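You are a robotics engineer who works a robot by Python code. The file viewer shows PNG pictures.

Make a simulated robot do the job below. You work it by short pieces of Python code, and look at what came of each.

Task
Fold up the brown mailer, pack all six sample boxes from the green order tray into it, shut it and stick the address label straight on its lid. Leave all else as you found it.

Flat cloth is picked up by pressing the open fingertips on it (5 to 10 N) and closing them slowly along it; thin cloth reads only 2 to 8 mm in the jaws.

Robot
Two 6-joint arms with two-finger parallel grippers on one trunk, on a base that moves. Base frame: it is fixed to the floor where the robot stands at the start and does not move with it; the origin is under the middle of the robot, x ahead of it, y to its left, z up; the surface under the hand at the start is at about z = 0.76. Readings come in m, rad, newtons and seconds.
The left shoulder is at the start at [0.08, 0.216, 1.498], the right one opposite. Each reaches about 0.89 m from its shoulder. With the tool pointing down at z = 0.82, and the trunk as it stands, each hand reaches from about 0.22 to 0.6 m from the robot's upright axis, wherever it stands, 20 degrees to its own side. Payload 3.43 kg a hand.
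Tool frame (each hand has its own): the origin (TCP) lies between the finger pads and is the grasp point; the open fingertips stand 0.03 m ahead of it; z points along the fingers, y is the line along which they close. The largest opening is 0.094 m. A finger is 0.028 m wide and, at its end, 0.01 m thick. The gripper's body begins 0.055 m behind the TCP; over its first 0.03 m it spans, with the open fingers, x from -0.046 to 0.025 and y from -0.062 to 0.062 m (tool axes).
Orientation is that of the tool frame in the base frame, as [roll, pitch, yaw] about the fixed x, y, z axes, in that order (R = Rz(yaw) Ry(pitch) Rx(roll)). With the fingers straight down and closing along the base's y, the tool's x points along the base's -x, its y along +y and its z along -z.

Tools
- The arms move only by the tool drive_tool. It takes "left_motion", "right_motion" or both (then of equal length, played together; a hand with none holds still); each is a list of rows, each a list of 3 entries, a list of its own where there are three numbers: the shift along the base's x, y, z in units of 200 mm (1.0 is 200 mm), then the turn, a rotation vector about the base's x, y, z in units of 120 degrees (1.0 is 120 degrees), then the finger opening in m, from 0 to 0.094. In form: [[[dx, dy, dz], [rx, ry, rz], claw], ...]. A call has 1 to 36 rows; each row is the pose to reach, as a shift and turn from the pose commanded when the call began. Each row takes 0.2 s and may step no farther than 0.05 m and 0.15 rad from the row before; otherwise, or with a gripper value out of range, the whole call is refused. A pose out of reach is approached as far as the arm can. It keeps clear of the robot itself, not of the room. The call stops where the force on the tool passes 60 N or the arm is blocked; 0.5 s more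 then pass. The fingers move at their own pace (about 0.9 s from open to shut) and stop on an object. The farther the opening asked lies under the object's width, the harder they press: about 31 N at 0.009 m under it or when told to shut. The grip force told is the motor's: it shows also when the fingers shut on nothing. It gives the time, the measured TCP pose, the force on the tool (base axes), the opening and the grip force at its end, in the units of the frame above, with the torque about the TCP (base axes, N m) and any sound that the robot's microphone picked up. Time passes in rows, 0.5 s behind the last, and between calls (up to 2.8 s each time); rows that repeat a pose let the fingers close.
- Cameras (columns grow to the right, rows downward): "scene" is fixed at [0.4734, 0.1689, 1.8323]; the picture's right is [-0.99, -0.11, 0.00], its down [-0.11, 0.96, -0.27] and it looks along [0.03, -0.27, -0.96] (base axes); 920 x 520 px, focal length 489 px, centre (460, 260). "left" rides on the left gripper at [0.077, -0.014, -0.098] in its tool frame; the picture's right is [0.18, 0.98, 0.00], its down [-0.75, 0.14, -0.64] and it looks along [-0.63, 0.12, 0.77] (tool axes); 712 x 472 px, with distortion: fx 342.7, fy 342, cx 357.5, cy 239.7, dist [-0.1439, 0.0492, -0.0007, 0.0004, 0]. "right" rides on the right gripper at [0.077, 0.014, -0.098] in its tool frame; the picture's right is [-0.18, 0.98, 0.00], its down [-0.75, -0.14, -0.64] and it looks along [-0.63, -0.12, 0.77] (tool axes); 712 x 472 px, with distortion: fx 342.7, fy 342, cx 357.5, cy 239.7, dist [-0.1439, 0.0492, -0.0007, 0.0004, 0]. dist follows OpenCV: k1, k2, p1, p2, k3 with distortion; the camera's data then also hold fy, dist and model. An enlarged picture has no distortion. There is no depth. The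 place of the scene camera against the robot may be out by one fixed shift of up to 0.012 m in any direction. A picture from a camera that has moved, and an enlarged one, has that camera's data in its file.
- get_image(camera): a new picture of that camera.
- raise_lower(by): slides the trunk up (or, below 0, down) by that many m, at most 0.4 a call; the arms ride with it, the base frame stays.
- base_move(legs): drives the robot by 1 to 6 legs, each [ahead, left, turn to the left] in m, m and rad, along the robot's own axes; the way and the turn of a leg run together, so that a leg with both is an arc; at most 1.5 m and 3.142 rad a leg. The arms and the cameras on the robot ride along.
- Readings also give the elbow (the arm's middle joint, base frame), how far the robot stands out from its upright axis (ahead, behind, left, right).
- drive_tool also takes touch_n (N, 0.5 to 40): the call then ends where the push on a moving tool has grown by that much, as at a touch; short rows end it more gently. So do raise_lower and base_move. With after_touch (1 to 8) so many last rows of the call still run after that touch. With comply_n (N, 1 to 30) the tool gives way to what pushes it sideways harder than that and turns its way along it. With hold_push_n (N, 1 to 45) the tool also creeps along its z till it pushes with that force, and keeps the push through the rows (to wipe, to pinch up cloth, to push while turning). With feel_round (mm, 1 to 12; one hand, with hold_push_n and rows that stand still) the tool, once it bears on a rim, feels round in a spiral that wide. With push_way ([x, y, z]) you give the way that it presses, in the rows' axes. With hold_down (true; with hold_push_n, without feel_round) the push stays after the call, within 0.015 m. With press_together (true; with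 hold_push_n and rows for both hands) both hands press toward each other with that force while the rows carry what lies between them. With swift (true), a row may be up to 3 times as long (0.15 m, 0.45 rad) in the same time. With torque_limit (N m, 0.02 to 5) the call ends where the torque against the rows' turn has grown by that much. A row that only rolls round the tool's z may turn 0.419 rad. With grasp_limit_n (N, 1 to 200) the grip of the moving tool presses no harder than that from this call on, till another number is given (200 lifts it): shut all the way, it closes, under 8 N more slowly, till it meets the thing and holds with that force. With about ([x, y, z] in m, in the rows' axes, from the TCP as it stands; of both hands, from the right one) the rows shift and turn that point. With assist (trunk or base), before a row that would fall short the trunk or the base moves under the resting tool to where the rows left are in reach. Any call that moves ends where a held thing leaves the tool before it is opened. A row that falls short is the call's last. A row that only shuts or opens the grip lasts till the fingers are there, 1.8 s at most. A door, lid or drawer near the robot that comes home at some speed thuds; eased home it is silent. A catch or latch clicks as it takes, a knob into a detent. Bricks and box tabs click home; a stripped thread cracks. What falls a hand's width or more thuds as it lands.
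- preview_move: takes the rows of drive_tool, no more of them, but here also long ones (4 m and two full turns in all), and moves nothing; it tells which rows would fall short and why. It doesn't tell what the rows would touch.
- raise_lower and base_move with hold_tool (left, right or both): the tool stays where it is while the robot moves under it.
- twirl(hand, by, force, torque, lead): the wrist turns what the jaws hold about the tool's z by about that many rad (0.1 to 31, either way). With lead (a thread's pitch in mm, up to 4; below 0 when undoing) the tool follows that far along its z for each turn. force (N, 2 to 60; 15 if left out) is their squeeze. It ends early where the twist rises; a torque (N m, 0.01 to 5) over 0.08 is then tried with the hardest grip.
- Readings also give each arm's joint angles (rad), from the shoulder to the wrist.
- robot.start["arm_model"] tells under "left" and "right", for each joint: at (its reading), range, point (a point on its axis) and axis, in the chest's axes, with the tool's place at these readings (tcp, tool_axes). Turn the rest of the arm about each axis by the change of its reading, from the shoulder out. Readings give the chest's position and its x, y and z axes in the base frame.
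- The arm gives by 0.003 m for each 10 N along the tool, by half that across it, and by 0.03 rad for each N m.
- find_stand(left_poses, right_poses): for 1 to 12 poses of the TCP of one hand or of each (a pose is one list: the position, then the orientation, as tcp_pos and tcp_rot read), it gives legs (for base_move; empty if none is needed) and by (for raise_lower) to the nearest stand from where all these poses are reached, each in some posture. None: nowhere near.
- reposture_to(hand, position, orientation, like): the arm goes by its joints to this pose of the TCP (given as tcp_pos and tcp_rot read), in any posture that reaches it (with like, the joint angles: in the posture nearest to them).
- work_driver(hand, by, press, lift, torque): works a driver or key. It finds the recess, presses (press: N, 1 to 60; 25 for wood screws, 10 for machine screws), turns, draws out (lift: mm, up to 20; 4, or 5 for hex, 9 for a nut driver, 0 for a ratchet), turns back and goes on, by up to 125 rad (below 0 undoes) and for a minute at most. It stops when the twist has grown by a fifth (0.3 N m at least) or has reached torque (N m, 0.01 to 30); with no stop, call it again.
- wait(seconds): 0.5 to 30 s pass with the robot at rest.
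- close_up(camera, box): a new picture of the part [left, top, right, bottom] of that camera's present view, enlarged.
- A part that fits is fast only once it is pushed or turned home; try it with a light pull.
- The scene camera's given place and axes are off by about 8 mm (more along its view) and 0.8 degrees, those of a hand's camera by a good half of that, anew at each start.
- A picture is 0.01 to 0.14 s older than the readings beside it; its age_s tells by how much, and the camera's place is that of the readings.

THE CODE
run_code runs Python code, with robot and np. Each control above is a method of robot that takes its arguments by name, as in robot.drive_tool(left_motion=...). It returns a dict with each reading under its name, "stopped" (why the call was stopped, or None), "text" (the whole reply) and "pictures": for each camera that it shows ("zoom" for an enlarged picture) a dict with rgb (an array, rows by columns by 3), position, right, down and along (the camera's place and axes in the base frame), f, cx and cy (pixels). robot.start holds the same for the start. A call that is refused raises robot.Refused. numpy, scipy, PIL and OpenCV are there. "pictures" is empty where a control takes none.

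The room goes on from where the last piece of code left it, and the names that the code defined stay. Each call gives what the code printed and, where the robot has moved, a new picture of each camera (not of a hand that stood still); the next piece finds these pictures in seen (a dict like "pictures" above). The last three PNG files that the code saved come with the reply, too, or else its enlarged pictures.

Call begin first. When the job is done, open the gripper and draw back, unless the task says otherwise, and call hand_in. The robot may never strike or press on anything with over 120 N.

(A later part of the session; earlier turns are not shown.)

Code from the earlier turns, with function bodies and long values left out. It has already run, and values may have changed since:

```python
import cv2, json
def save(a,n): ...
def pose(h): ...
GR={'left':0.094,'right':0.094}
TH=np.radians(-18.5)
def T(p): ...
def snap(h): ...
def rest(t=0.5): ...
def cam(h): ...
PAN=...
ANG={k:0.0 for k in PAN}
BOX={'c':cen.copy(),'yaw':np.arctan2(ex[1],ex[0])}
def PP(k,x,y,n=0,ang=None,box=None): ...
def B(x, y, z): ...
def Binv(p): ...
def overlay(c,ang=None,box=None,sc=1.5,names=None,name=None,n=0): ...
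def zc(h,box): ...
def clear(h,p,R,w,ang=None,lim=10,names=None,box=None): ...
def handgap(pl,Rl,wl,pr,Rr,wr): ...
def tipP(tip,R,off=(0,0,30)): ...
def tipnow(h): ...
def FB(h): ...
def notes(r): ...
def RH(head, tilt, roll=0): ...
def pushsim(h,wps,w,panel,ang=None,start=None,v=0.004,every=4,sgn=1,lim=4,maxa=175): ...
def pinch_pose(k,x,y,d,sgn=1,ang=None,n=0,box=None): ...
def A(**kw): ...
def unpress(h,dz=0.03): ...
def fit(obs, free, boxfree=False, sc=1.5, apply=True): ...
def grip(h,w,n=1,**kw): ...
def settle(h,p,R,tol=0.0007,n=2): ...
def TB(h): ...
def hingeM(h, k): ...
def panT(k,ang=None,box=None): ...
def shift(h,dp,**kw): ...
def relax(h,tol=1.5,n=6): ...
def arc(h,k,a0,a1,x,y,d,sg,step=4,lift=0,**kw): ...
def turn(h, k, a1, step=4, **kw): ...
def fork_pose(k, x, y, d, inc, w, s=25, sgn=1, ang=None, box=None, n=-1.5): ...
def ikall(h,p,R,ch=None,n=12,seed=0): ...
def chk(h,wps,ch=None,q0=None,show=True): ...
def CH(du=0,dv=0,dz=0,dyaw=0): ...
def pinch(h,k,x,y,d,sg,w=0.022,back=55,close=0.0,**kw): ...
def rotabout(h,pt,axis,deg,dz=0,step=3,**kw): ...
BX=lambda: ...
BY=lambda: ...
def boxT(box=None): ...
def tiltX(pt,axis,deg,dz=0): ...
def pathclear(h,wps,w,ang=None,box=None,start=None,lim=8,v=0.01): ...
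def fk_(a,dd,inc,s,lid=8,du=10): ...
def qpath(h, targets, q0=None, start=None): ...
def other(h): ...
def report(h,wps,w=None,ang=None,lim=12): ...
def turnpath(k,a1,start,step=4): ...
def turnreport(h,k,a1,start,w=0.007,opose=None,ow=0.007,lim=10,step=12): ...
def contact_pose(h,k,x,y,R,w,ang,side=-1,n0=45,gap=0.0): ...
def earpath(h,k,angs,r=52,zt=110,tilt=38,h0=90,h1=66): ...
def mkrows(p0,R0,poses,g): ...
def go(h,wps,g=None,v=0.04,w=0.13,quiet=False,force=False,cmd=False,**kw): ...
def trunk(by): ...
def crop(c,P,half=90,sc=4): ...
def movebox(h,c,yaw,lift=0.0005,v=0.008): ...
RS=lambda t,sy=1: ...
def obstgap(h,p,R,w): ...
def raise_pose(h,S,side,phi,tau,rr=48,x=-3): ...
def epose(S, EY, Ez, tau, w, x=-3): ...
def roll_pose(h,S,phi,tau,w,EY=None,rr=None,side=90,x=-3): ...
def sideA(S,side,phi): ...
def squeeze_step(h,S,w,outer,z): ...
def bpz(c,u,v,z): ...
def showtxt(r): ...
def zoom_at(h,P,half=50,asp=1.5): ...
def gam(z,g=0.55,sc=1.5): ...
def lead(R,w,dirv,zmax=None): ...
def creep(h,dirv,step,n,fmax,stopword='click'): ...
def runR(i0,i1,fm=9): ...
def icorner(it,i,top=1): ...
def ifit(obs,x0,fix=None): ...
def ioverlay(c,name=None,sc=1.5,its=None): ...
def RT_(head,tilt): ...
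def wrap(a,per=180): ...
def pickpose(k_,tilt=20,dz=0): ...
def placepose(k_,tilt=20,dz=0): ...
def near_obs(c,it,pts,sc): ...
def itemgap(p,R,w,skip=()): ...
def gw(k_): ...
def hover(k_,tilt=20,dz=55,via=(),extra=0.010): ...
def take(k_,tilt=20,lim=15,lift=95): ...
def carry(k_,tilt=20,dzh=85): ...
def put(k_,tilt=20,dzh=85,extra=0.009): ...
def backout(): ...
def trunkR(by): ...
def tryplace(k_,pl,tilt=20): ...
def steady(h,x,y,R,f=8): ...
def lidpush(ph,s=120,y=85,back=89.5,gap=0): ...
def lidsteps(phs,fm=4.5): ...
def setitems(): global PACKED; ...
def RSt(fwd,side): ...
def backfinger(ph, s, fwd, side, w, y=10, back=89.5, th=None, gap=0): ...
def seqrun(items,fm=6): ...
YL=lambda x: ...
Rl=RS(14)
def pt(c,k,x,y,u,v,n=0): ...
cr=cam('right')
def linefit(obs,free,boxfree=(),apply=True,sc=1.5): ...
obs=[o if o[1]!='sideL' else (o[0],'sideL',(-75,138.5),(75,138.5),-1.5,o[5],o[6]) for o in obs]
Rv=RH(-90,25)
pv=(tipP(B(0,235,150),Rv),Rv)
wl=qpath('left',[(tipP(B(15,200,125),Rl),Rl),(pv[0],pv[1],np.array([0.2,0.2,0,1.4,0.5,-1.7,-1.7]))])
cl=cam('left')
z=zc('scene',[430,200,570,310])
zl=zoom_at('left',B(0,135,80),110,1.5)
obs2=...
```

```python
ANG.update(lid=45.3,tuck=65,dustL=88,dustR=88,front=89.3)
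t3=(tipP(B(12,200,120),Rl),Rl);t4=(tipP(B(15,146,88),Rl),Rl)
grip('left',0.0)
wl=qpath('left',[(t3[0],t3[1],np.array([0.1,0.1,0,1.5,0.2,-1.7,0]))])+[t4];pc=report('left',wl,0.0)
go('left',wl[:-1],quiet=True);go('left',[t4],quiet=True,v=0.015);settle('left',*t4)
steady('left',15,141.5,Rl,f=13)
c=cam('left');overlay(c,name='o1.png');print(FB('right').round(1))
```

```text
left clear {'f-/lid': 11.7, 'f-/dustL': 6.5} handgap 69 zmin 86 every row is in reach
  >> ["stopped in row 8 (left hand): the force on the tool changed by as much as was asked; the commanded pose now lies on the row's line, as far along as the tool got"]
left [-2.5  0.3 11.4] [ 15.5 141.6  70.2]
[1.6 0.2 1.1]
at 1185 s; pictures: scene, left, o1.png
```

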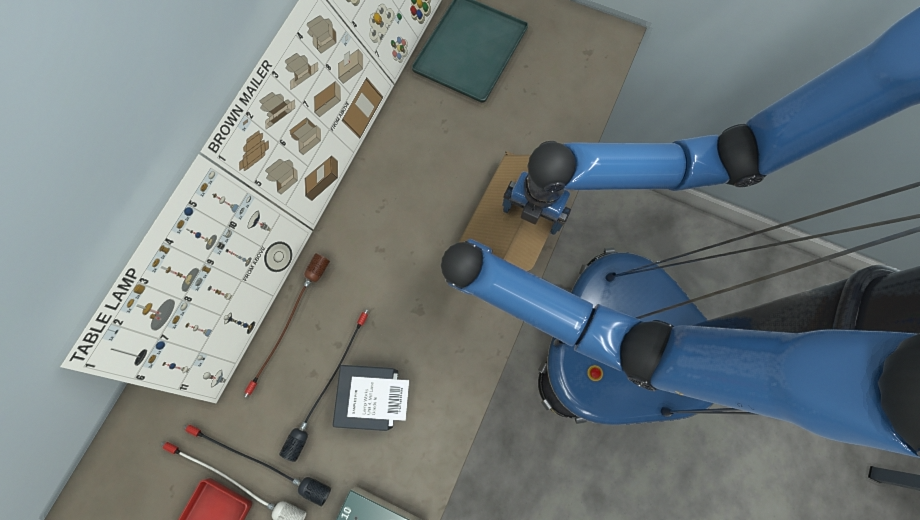

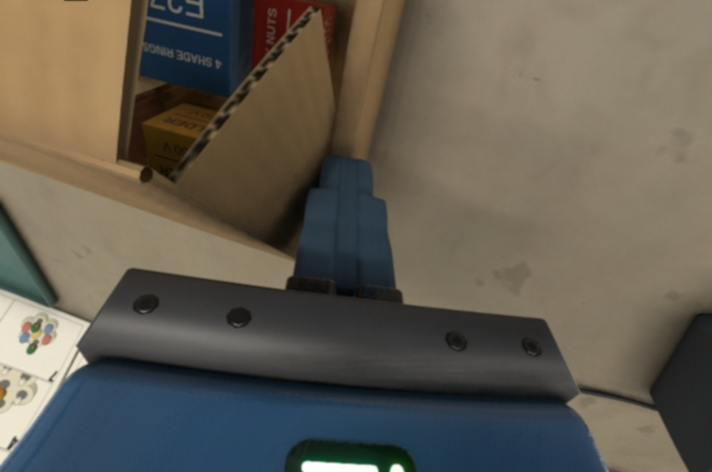

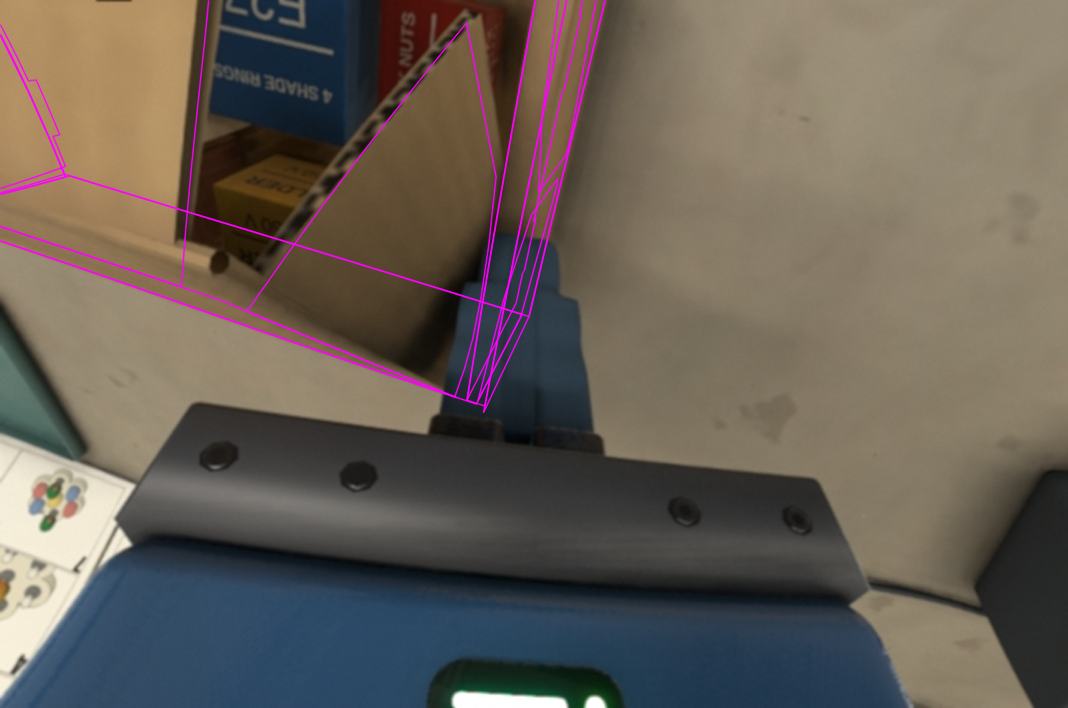

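```python
ANG['lid']=46.2
def straddle(pt_,th,rl=42,rt=44,back=90.5,y=10,lift=0):
    a=A(back=back,lid=pt_+90-back,tuck=th)
    P1=PP('lid',285-rl,y,-1.5+0.5,a);P2=PP('tuck',285+rt,y,-1.5+0.5-lift,a)
    d=P1-P2;w_=np.linalg.norm(d);fwd=np.degrees(np.arctan2(d[2],d@BX()))
    R=RSt(fwd,0);return (tipP((P1+P2)/2,R),R),w_,fwd,a
STR=[(48,65,42,44,8),(49,66,42,44,0),(52,75,42,44,0),(55,84,42,44,0),(57,93,42,44,0),(59,102,42,44,0),(62,102.5,42,44,0),(66,102.5,42,44,0),(70,102.5,42,44,0)]
for pt_,th,rl,rt,lf in STR:
    (p,R),w_,fwd,a=straddle(pt_,th,rl,rt,lift=lf);q=[x.round(2) for x in ikall('right',p,R) if x[5]<0]
    print(pt_,th,'w',round(w_*1000,1),'fwd',round(fwd,1),'tuck tip',Binv(PP('tuck',348,0,-1.5,a)).round(1),{k_:v_ for k_,v_ in clear('right',p,R,w_,a,lim=10).items()},q,round(handgap(*pose('left'),0,p,R,w_)))
print(Binv(PP('front',-143,20,1.5)))
```

```text
48 65 w 78.1 fwd -13.7 tuck tip [-90.4   0.  140.9] {'f+/tuck': 7.5, 'f-/lid': -0.5} [array([-0.46,  0.38,  0.  ,  1.32,  0.12, -1.91, -1.05])] 71
49 66 w 73.2 fwd -7.1 tuck tip [-91.2  -0.  137. ] {'f+/tuck': -0.5, 'f-/lid': -0.5} [array([-0.49,  0.31,  0.  ,  1.42,  0.07, -1.84, -1.03])] 70
52 75 w 69.5 fwd 0.5 tuck tip [-89.5   0.  119.8] {'f+/tuck': -0.7, 'f-/lid': -0.7} [array([-0.53,  0.23,  0.  ,  1.51, -0.  , -1.73, -1.01])] 69
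55 84 w 65.3 fwd 8.2 tuck tip [-85.2  -0.  104. ] {'f+/tuck': -0.5, 'f-/lid': -0.5} [array([-0.57,  0.15,  0.  ,  1.58, -0.08, -1.61, -0.98])] 69
57 93 w 60.7 fwd 14.9 tuck tip [-78.3   0.   92.6] {'f+/tuck': -0.5, 'f-/lid': -0.5} [array([-0.61,  0.09,  0.  ,  1.62, -0.15, -1.5 , -0.94])] 69
59 102 w 55.7 fwd 21.6 tuck tip [-70.1   0.   83.1] {'f+/tuck': -0.5, 'f-/lid': -0.5} [array([-0.65,  0.03,  0.  ,  1.64, -0.24, -1.38, -0.88])] 71
62 102.5 w 55.4 fwd 24.9 tuck tip [-70.1  -0.   75.3] {'f+/tuck': -0.7, 'f-/lid': -0.7} [array([-0.67,  0.01,  0.  ,  1.64, -0.28, -1.32, -0.84])] 73
66 102.5 w 55.4 fwd 28.9 tuck tip [-70.3   0.   65.2] {'f+/front': 9.5, 'f+/tuck': -0.7, 'f-/lid': -0.7} [array([-0.7 , -0.03,  0.  ,  1.63, -0.35, -1.23, -0.78])] 76
70 102.5 w 55.4 fwd 32.9 tuck tip [-69.7  -0.   55.1] {'f+/front': -0.6, 'f+/tuck': -0.7, 'f-/lid': -0.7} [array([-0.74, -0.05,  0.  ,  1.6 , -0.42, -1.15, -0.71])] 79
[-74.3309  20.      69.5133]
at 1185 s; pictures: none, as the robot has not moved
```

```python
(p1,R1),w1,_,_=straddle(48,65,42,44,lift=8)
sg=1 if R1[:,1]@BX()>0 else -1
go('right',[(p1-R1[:,1]*sg*(0.094-w1)/2,R1)],v=0.004,w=0.04,cmd=True,quiet=True);rest(0.5);print(FB('right').round(1),FB('left').round(1))
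def strun(items,fm=10):
    for pt_,th,rl,rt,lf in items:
        P,w_,fwd,a=straddle(pt_,th,rl,rt,lift=lf)
        if abs(w_-GR['right'])<0.0032: w_=GR['right']
        r=go('right',[P],g=float(w_),v=0.003,w=0.03,cmd=True,quiet=True);r=rest(0.6);notes(r)
        print(pt_,th,'w',round(w_,4),r['right_gripper_width'],'gf',r['right_grasp_force'],FB('right').round(1),FB('left').round(1))
        ANG.update(a)
        if np.linalg.norm(FB('right'))>fm: print('high');break
    global cr,cl,z
    cr=cam('right');overlay(cr,name='o1.png');cl=cam('left');overlay(cl,name='o2.png');z=zc('scene',[420,110,600,310]);overlay(z,name='o3.png')
strun(STR[:4])
```

```text
[ 1.9 -0.3  0.3] [-2.8  0.5 12.8]
48 65 w 0.0781 0.0779 gf 0.3 [0.5 0.6 0.8] [-3.  -0.1 13.7]
49 66 w 0.0732 0.0732 gf 0.0 [ 0.1 -0.3  0.9] [-2.5  0.3 13.4]
52 75 w 0.0695 0.07 gf 2.5 [ 0.6 -0.7  1.5] [-2.6  0.6 13.7]
55 84 w 0.0653 0.0662 gf 1.3 [-2.7  0.4  2. ] [-1.8 -0.1 12.7]
at 1195 s; pictures: scene, right, o1.png, o2.png, o3.png
```

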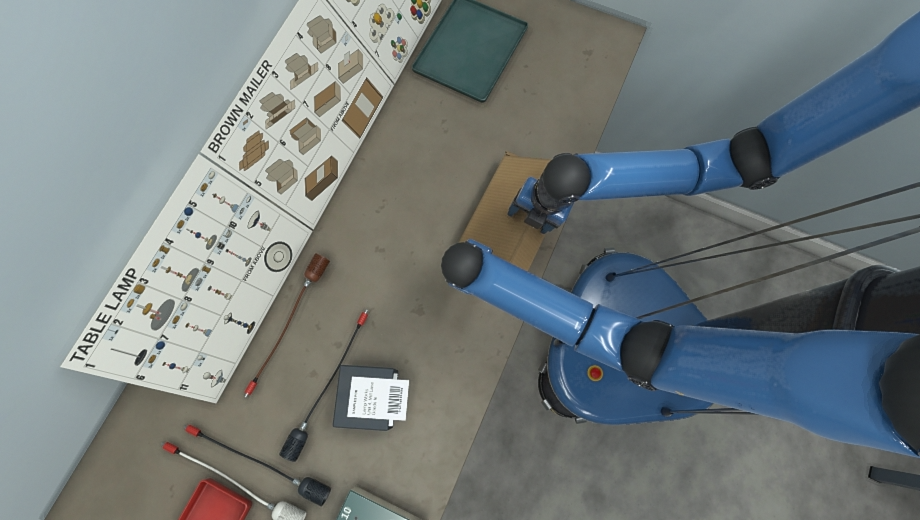

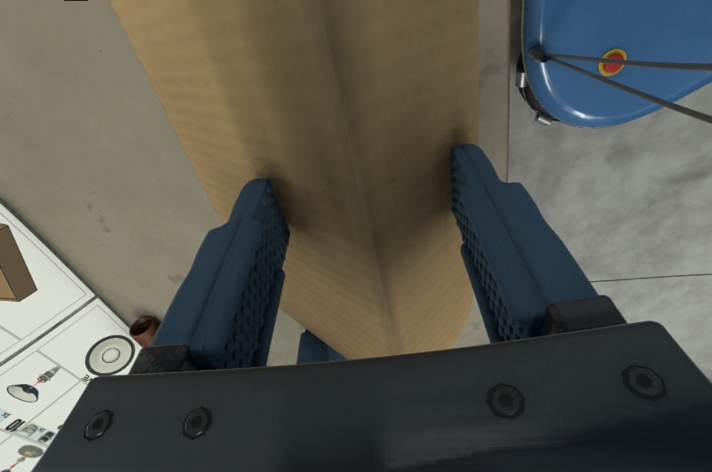

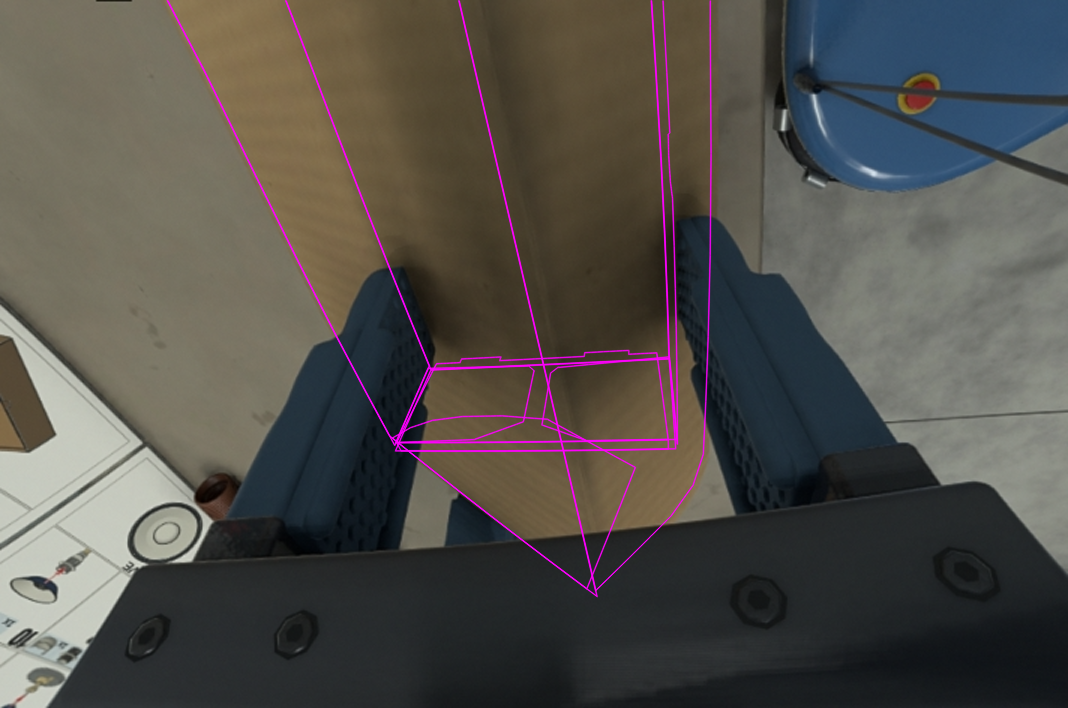

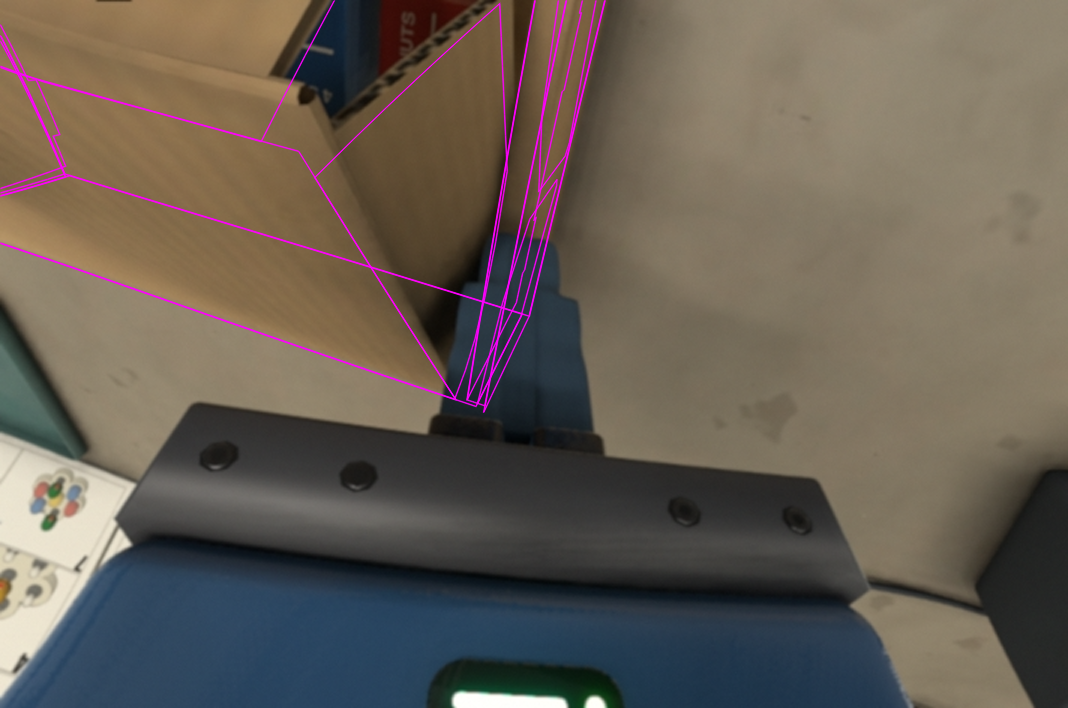

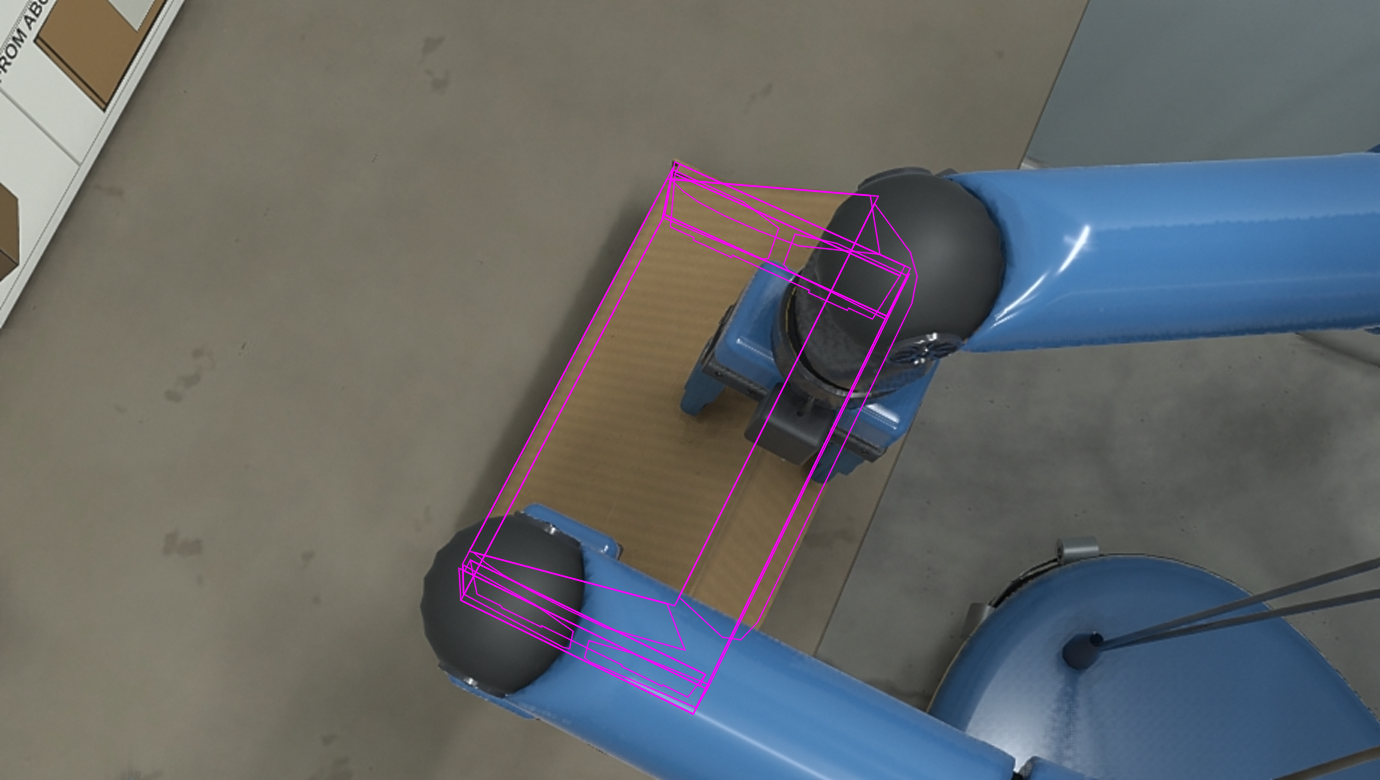

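```python
o3=pt(cl,'lid',285,127,307,95)+[(cr,'lid',*YL(285),-1.5,481,2),(cr,'lid',*YL(285),-1.5,572,440),(cr,'tuck',*YL(348),-1.5,717,2),(cr,'tuck',*YL(348),-1.5,716,200),(cr,'lid',*YL(142),-1.5,166,2),(cr,'lid',*YL(142),-1.5,332,335),(z,'tuck',*YL(348),-1.5,765,615),(z,'lid',*YL(285),-1.5,700,580)]
ANG['back']=91.7
linefit(o3,['lid','tuck']);print(clear('right',*pose('right'),0.066,lim=15),Binv(PP('tuck',348,0,-1.5)))
linefit(o3,['back','lid','tuck'],apply=False)
```

```text
{'lid': 55.3, 'tuck': 85.8} {} res mm [ 0.6  0.9 -0.8 -1.2  0.2  0.  -0.6 -1.2 -0.2  2.2]
{'f+/tuck': 1.9, 'f-/lid': 4.3} [-86.1595   0.      97.133 ]
{'back': 91.4, 'lid': 55.7, 'tuck': 85.5} {} res mm [ 0.7  0.9 -0.8 -1.2  0.2  0.  -0.3 -0.9 -0.2  2.3]
at 1195 s; pictures: none, as the robot has not moved
```

```python
import inspect
cr=cam('right');overlay(cr,name='o1.png');cl=cam('left');overlay(cl,name='o2.png');z=zc('scene',[420,110,600,310]);overlay(z,name='o3.png')
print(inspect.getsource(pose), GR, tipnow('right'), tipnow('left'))
```

```text
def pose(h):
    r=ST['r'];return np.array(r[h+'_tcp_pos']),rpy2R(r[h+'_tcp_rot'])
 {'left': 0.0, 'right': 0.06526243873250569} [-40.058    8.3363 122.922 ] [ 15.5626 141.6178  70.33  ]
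at 1195 s; pictures: o1.png, o2.png, o3.png
```

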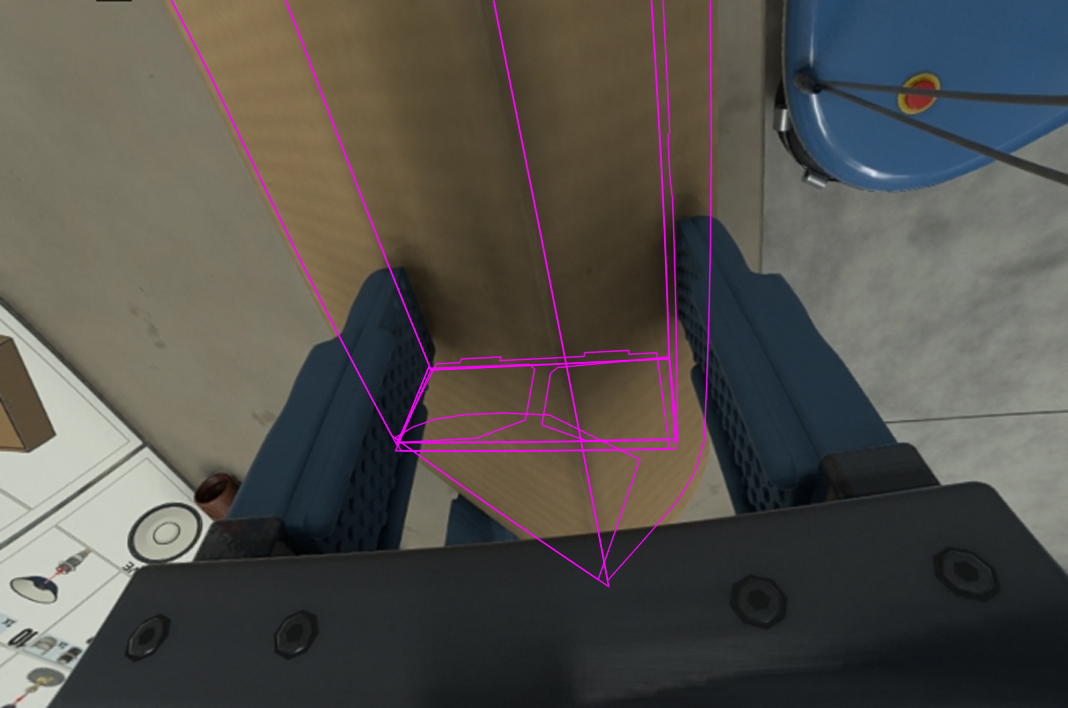

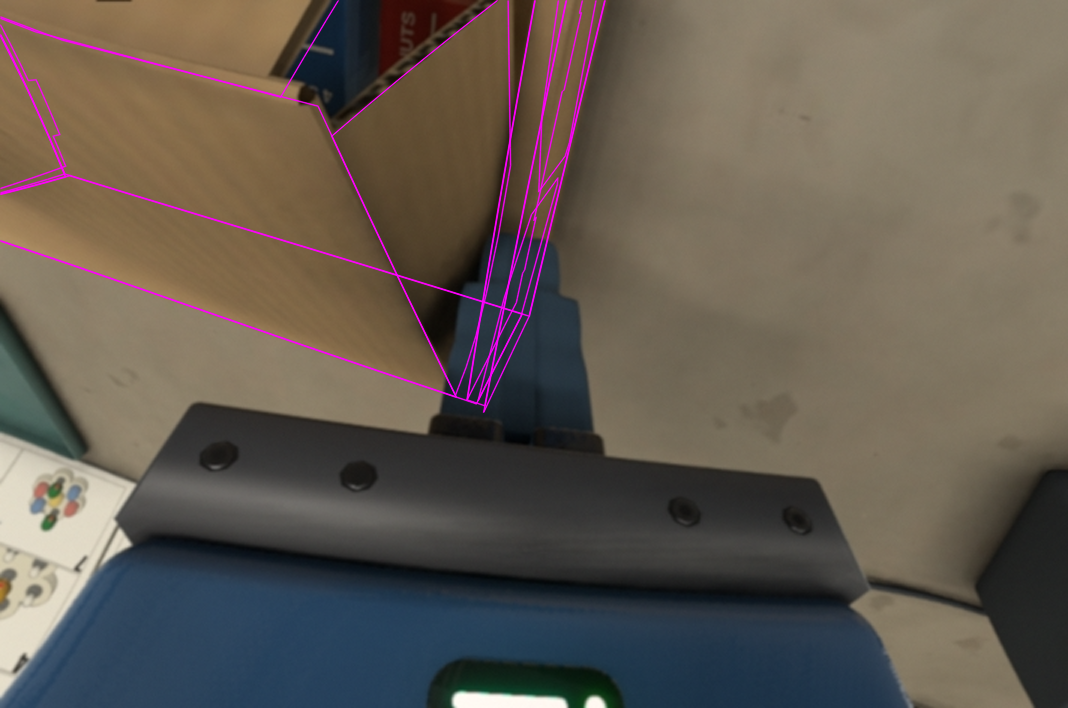

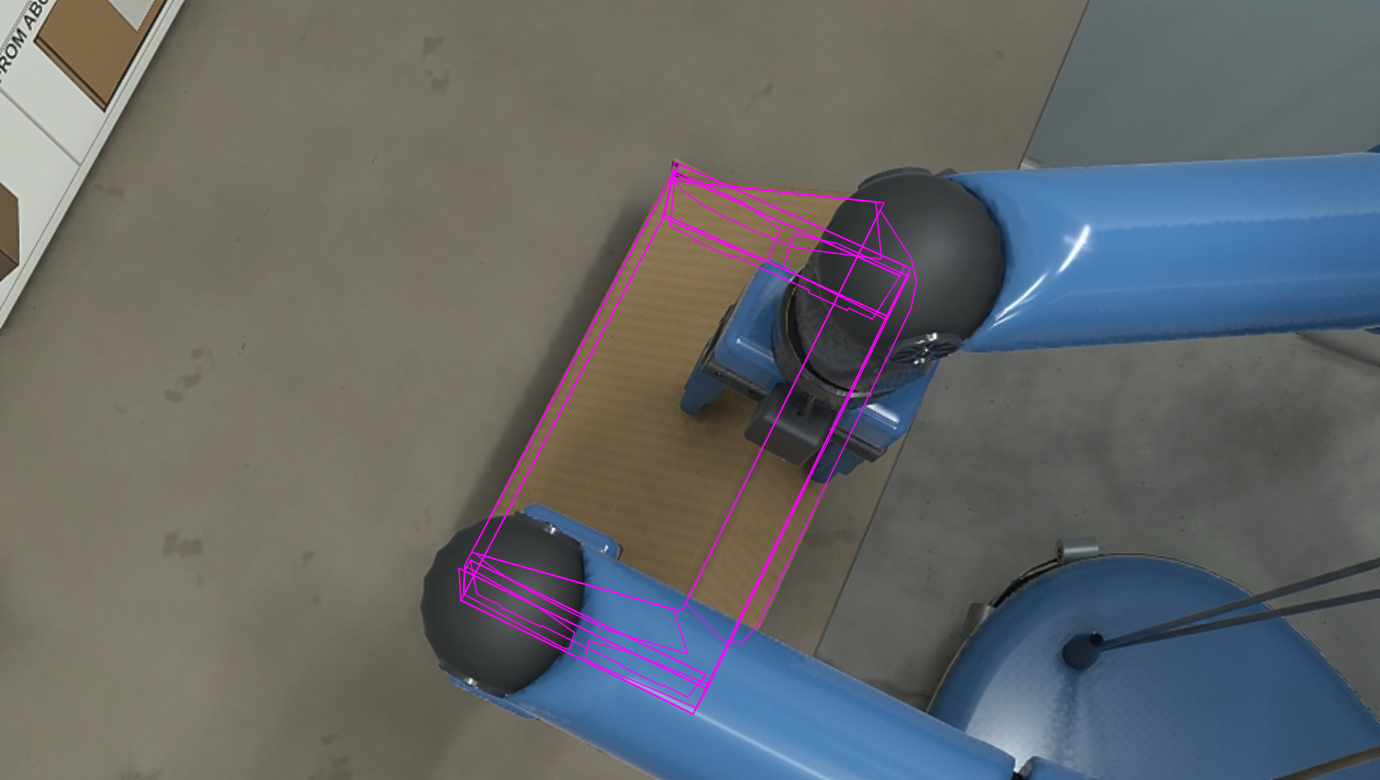

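```python
strun(STR[4:5])
```

```text
57 93 w 0.0607 0.0613 gf 1.1 [-2.8  0.5  2.4] [-1.6 -0.  12.7]
at 1197 s; pictures: scene, right, o1.png, o2.png, o3.png
```

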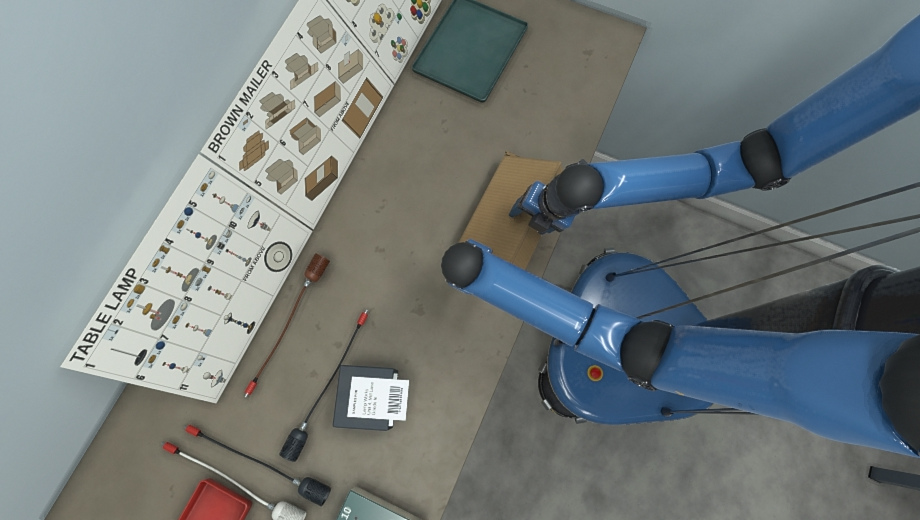

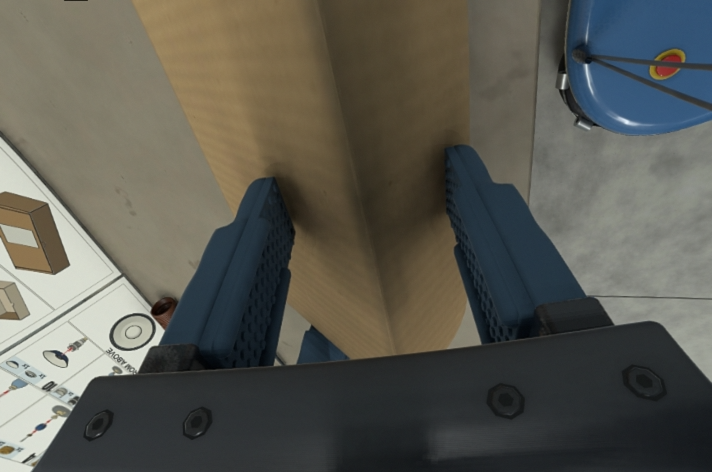

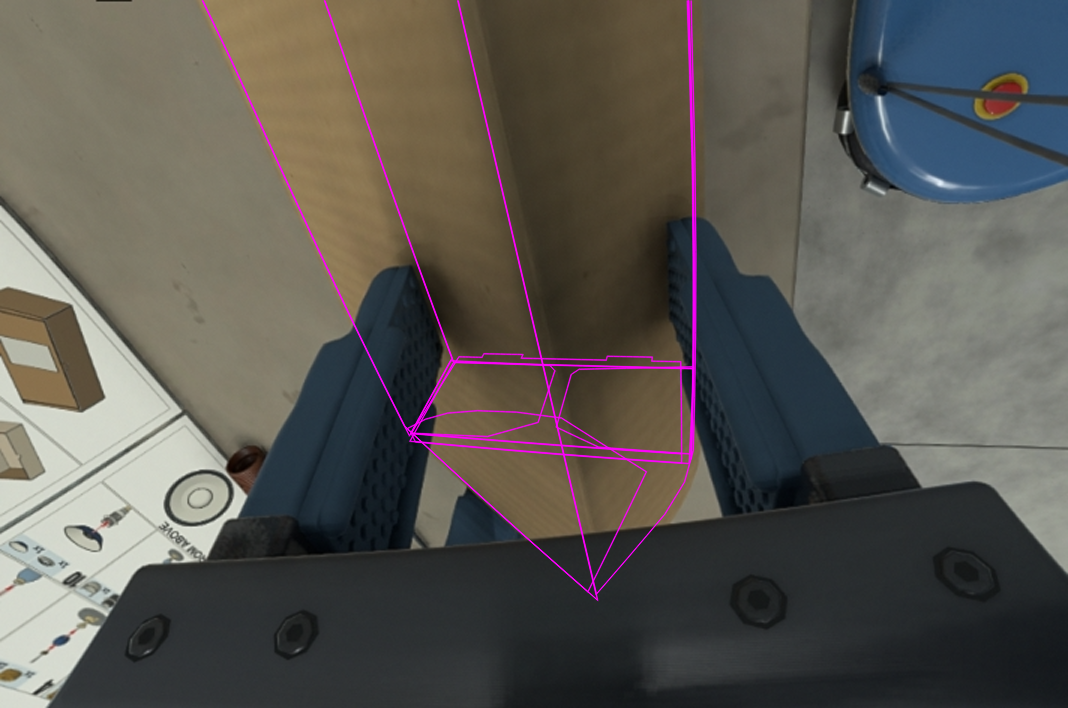

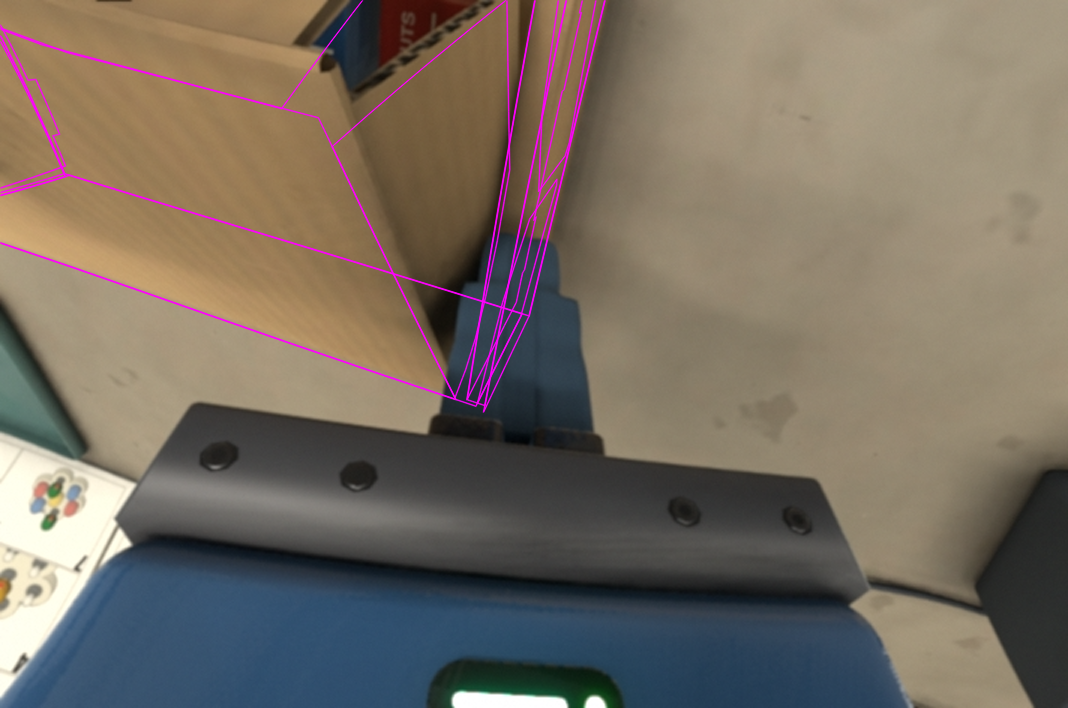

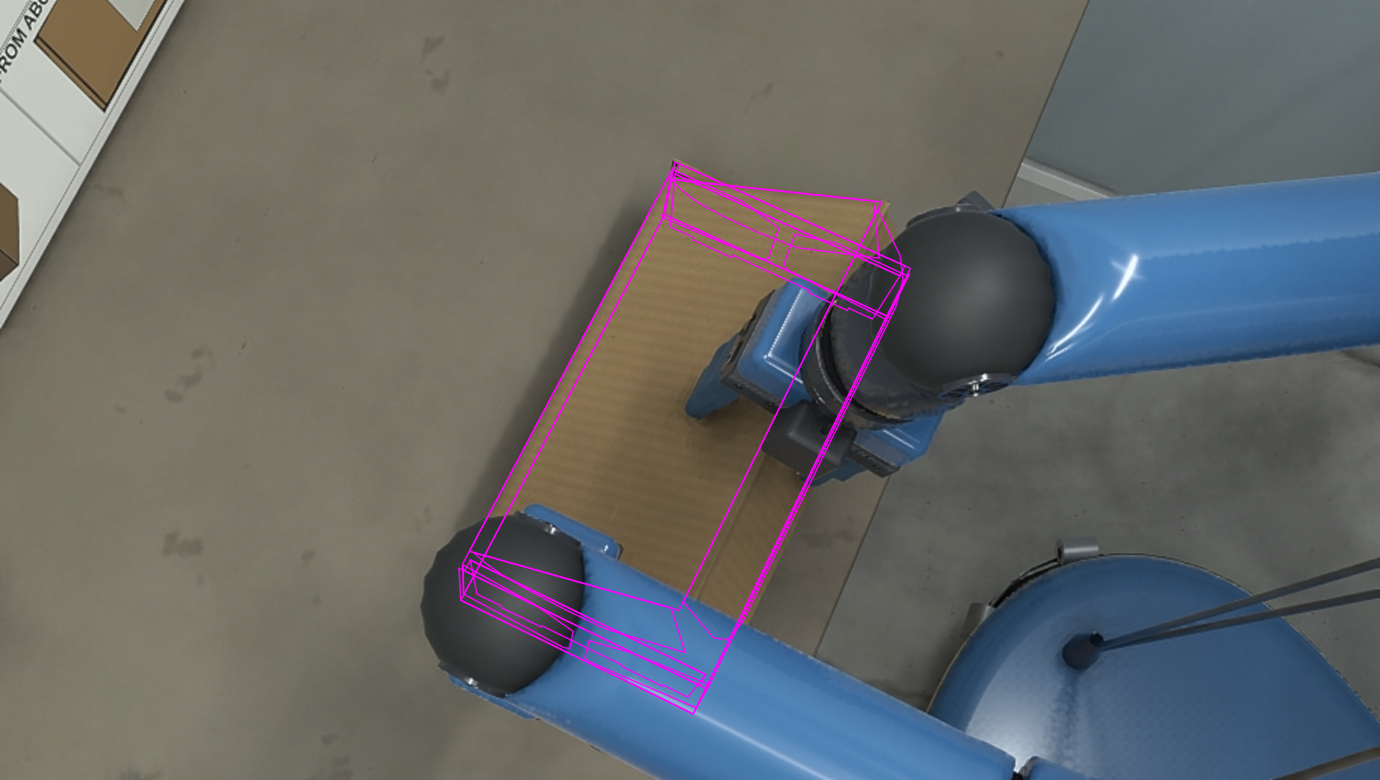

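```python
save(cv2.resize(cr['rgb'],None,fx=1.5,fy=1.5,interpolation=cv2.INTER_CUBIC),'a.png');save(cv2.resize(cl['rgb'],None,fx=1.5,fy=1.5,interpolation=cv2.INTER_CUBIC),'b.png')
print(PAN['lid'],PAN['tuck'],PAN['dustL'])
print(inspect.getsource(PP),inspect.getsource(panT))
```

```text
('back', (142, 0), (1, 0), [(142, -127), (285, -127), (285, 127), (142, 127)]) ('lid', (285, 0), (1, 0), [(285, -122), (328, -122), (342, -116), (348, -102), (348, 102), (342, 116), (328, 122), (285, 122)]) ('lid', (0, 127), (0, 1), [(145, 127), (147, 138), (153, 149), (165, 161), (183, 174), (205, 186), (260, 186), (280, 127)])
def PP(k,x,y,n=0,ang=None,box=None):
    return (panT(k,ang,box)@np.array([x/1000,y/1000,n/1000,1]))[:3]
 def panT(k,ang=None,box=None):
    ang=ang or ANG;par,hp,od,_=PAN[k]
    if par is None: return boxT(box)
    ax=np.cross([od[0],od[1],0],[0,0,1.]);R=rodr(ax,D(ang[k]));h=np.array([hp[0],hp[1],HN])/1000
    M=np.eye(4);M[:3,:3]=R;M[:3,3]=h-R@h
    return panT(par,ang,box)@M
at 1197 s; pictures: a.png, b.png
```

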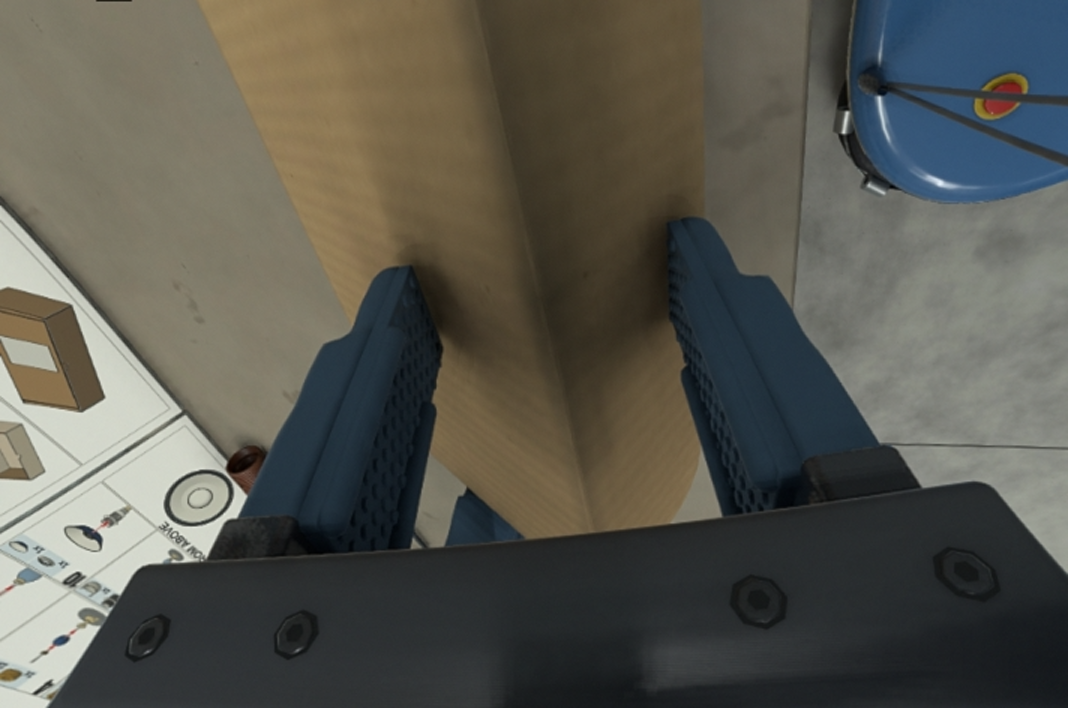

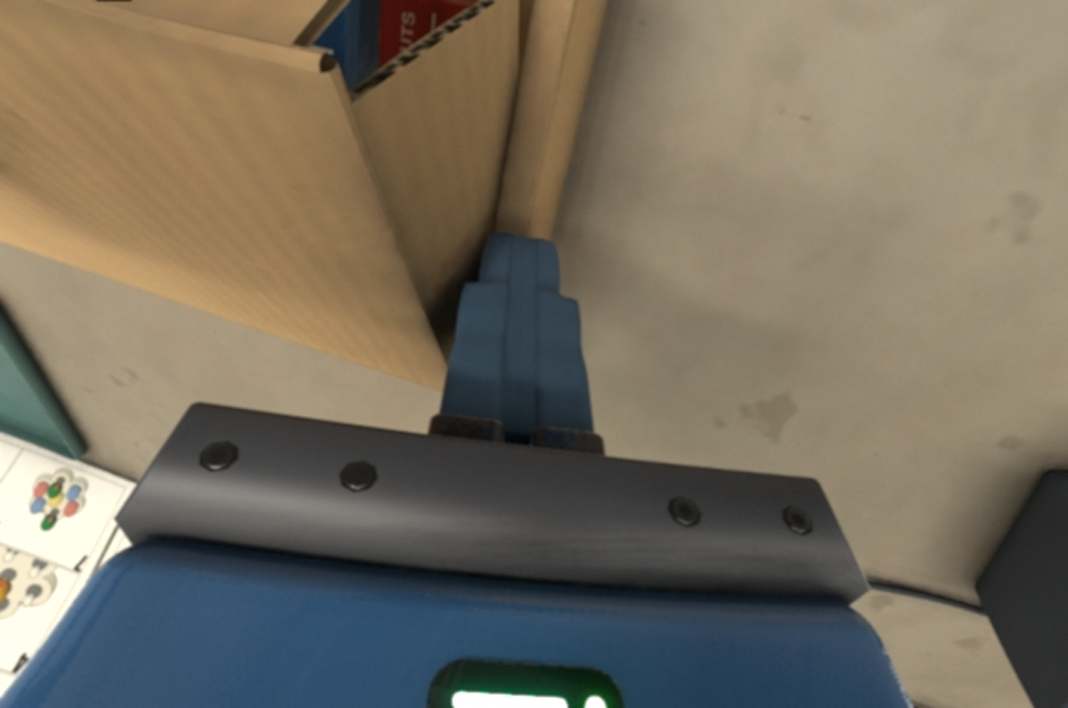

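```python
obs=[(cr,'tuck',(348,-100),(348,100),-1.5,703,5),(cr,'tuck',(348,-100),(348,100),-1.5,704,200),
(cr,'lid',(285,-100),(285,100),0,472,0),(cr,'lid',(285,-100),(285,100),0,540,300),
(cr,'lid',(142,-100),(142,100),-1.5,199,0),(cr,'lid',(142,-100),(142,100),-1.5,340,300),
(cl,'lid',(285,-100),(285,100),0,325,62),(cl,'lid',(285,-100),(285,100),0,100,10),
(cl,'lid',(142,-100),(142,100),-1.5,5,243),(cl,'lid',(142,-100),(142,100),-1.5,400,372),
(cl,'tuck',(285,122),(328,122),0,305,40),(cl,'tuck',(285,122),(328,122),0,340,2)]
linefit(obs,['back','lid','tuck'])
def tstate():
    print('tilt',ANG['lid']+ANG['back']-90,'tuck',ANG['tuck'],'tip outer',Binv(PP('tuck',348,0,-1.5)).round(1),'tip inner',Binv(PP('tuck',348,0,1.5)).round(1),'front top in',Binv(PP('front',-142,0,1.5)).round(1))
tstate()
print(PAN['front'])
overlay(cr,name='o1.png');overlay(cl,name='o2.png')
```

```text
{'back': 93.1, 'lid': 54.4, 'tuck': 95.2} {} res mm [ 0.1 -0.2 -2.  -1.6 -2.  -1.7  2.1  1.8 -0.1  2.4  0.7  0.5]
tilt 57.5232394997376 tuck 95.22658811229553 tip outer [-79.5  -0.   89.9] tip inner [-76.8   0.   88.5] front top in [-74.3  -0.   68.5]
('floor', (-75, 0), (-1, 0), [(-75, -135), (-143, -135), (-143, -11), (-135, -8), (-132, 0), (-135, 8), (-143, 11), (-143, 135), (-75, 135)])
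at 1197 s; pictures: o1.png, o2.png
```

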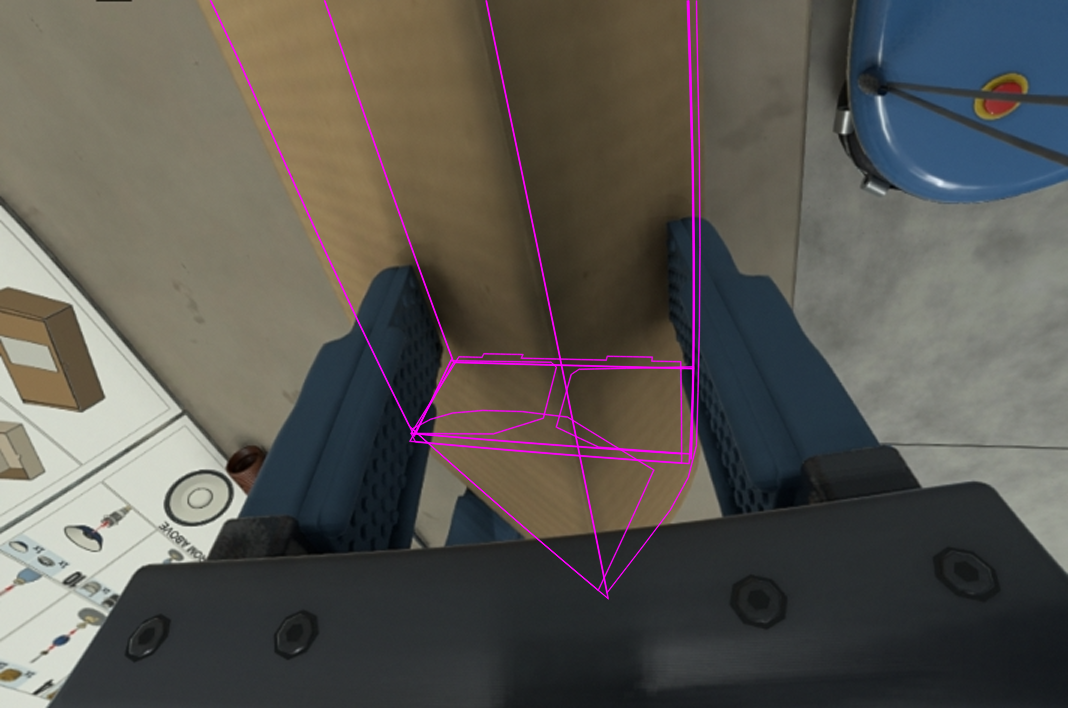

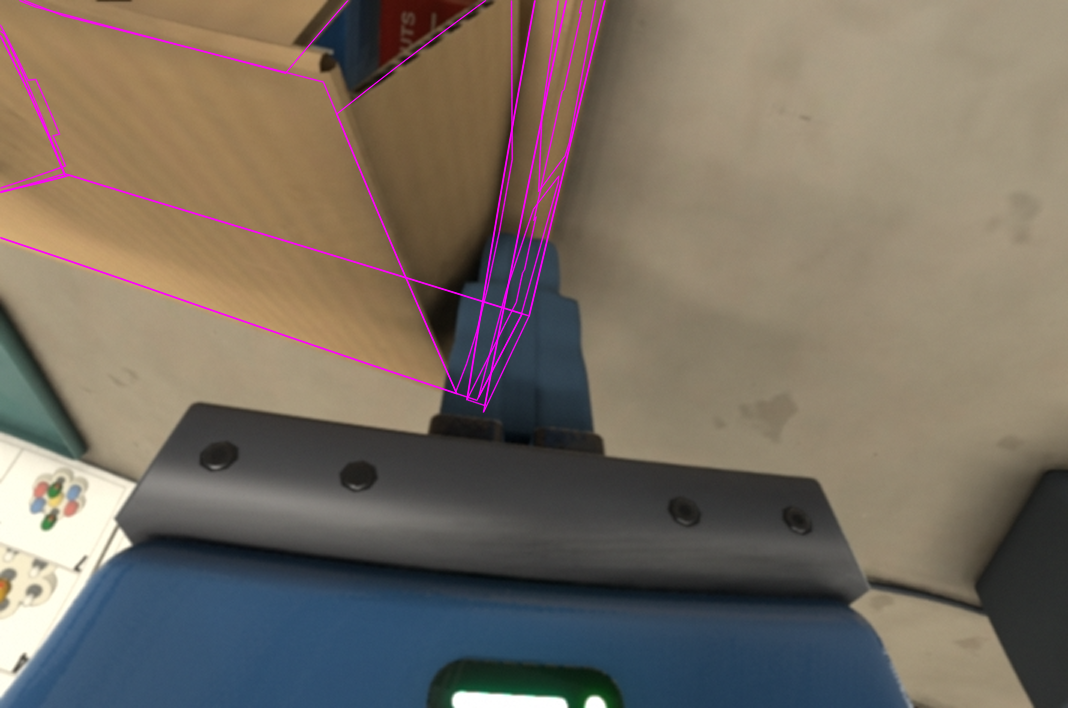

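```python
strun([(58,101,42,44,0)])
save(cv2.resize(cr['rgb'],None,fx=1.5,fy=1.5,interpolation=cv2.INTER_CUBIC),'o3.png')
```

```text
58 101 w 0.0563 0.057 gf 0.7 [-3.9 -0.1  2.2] [-1.4  0.4 12.5]
at 1198 s; pictures: scene, right, o1.png, o2.png, o3.png
```

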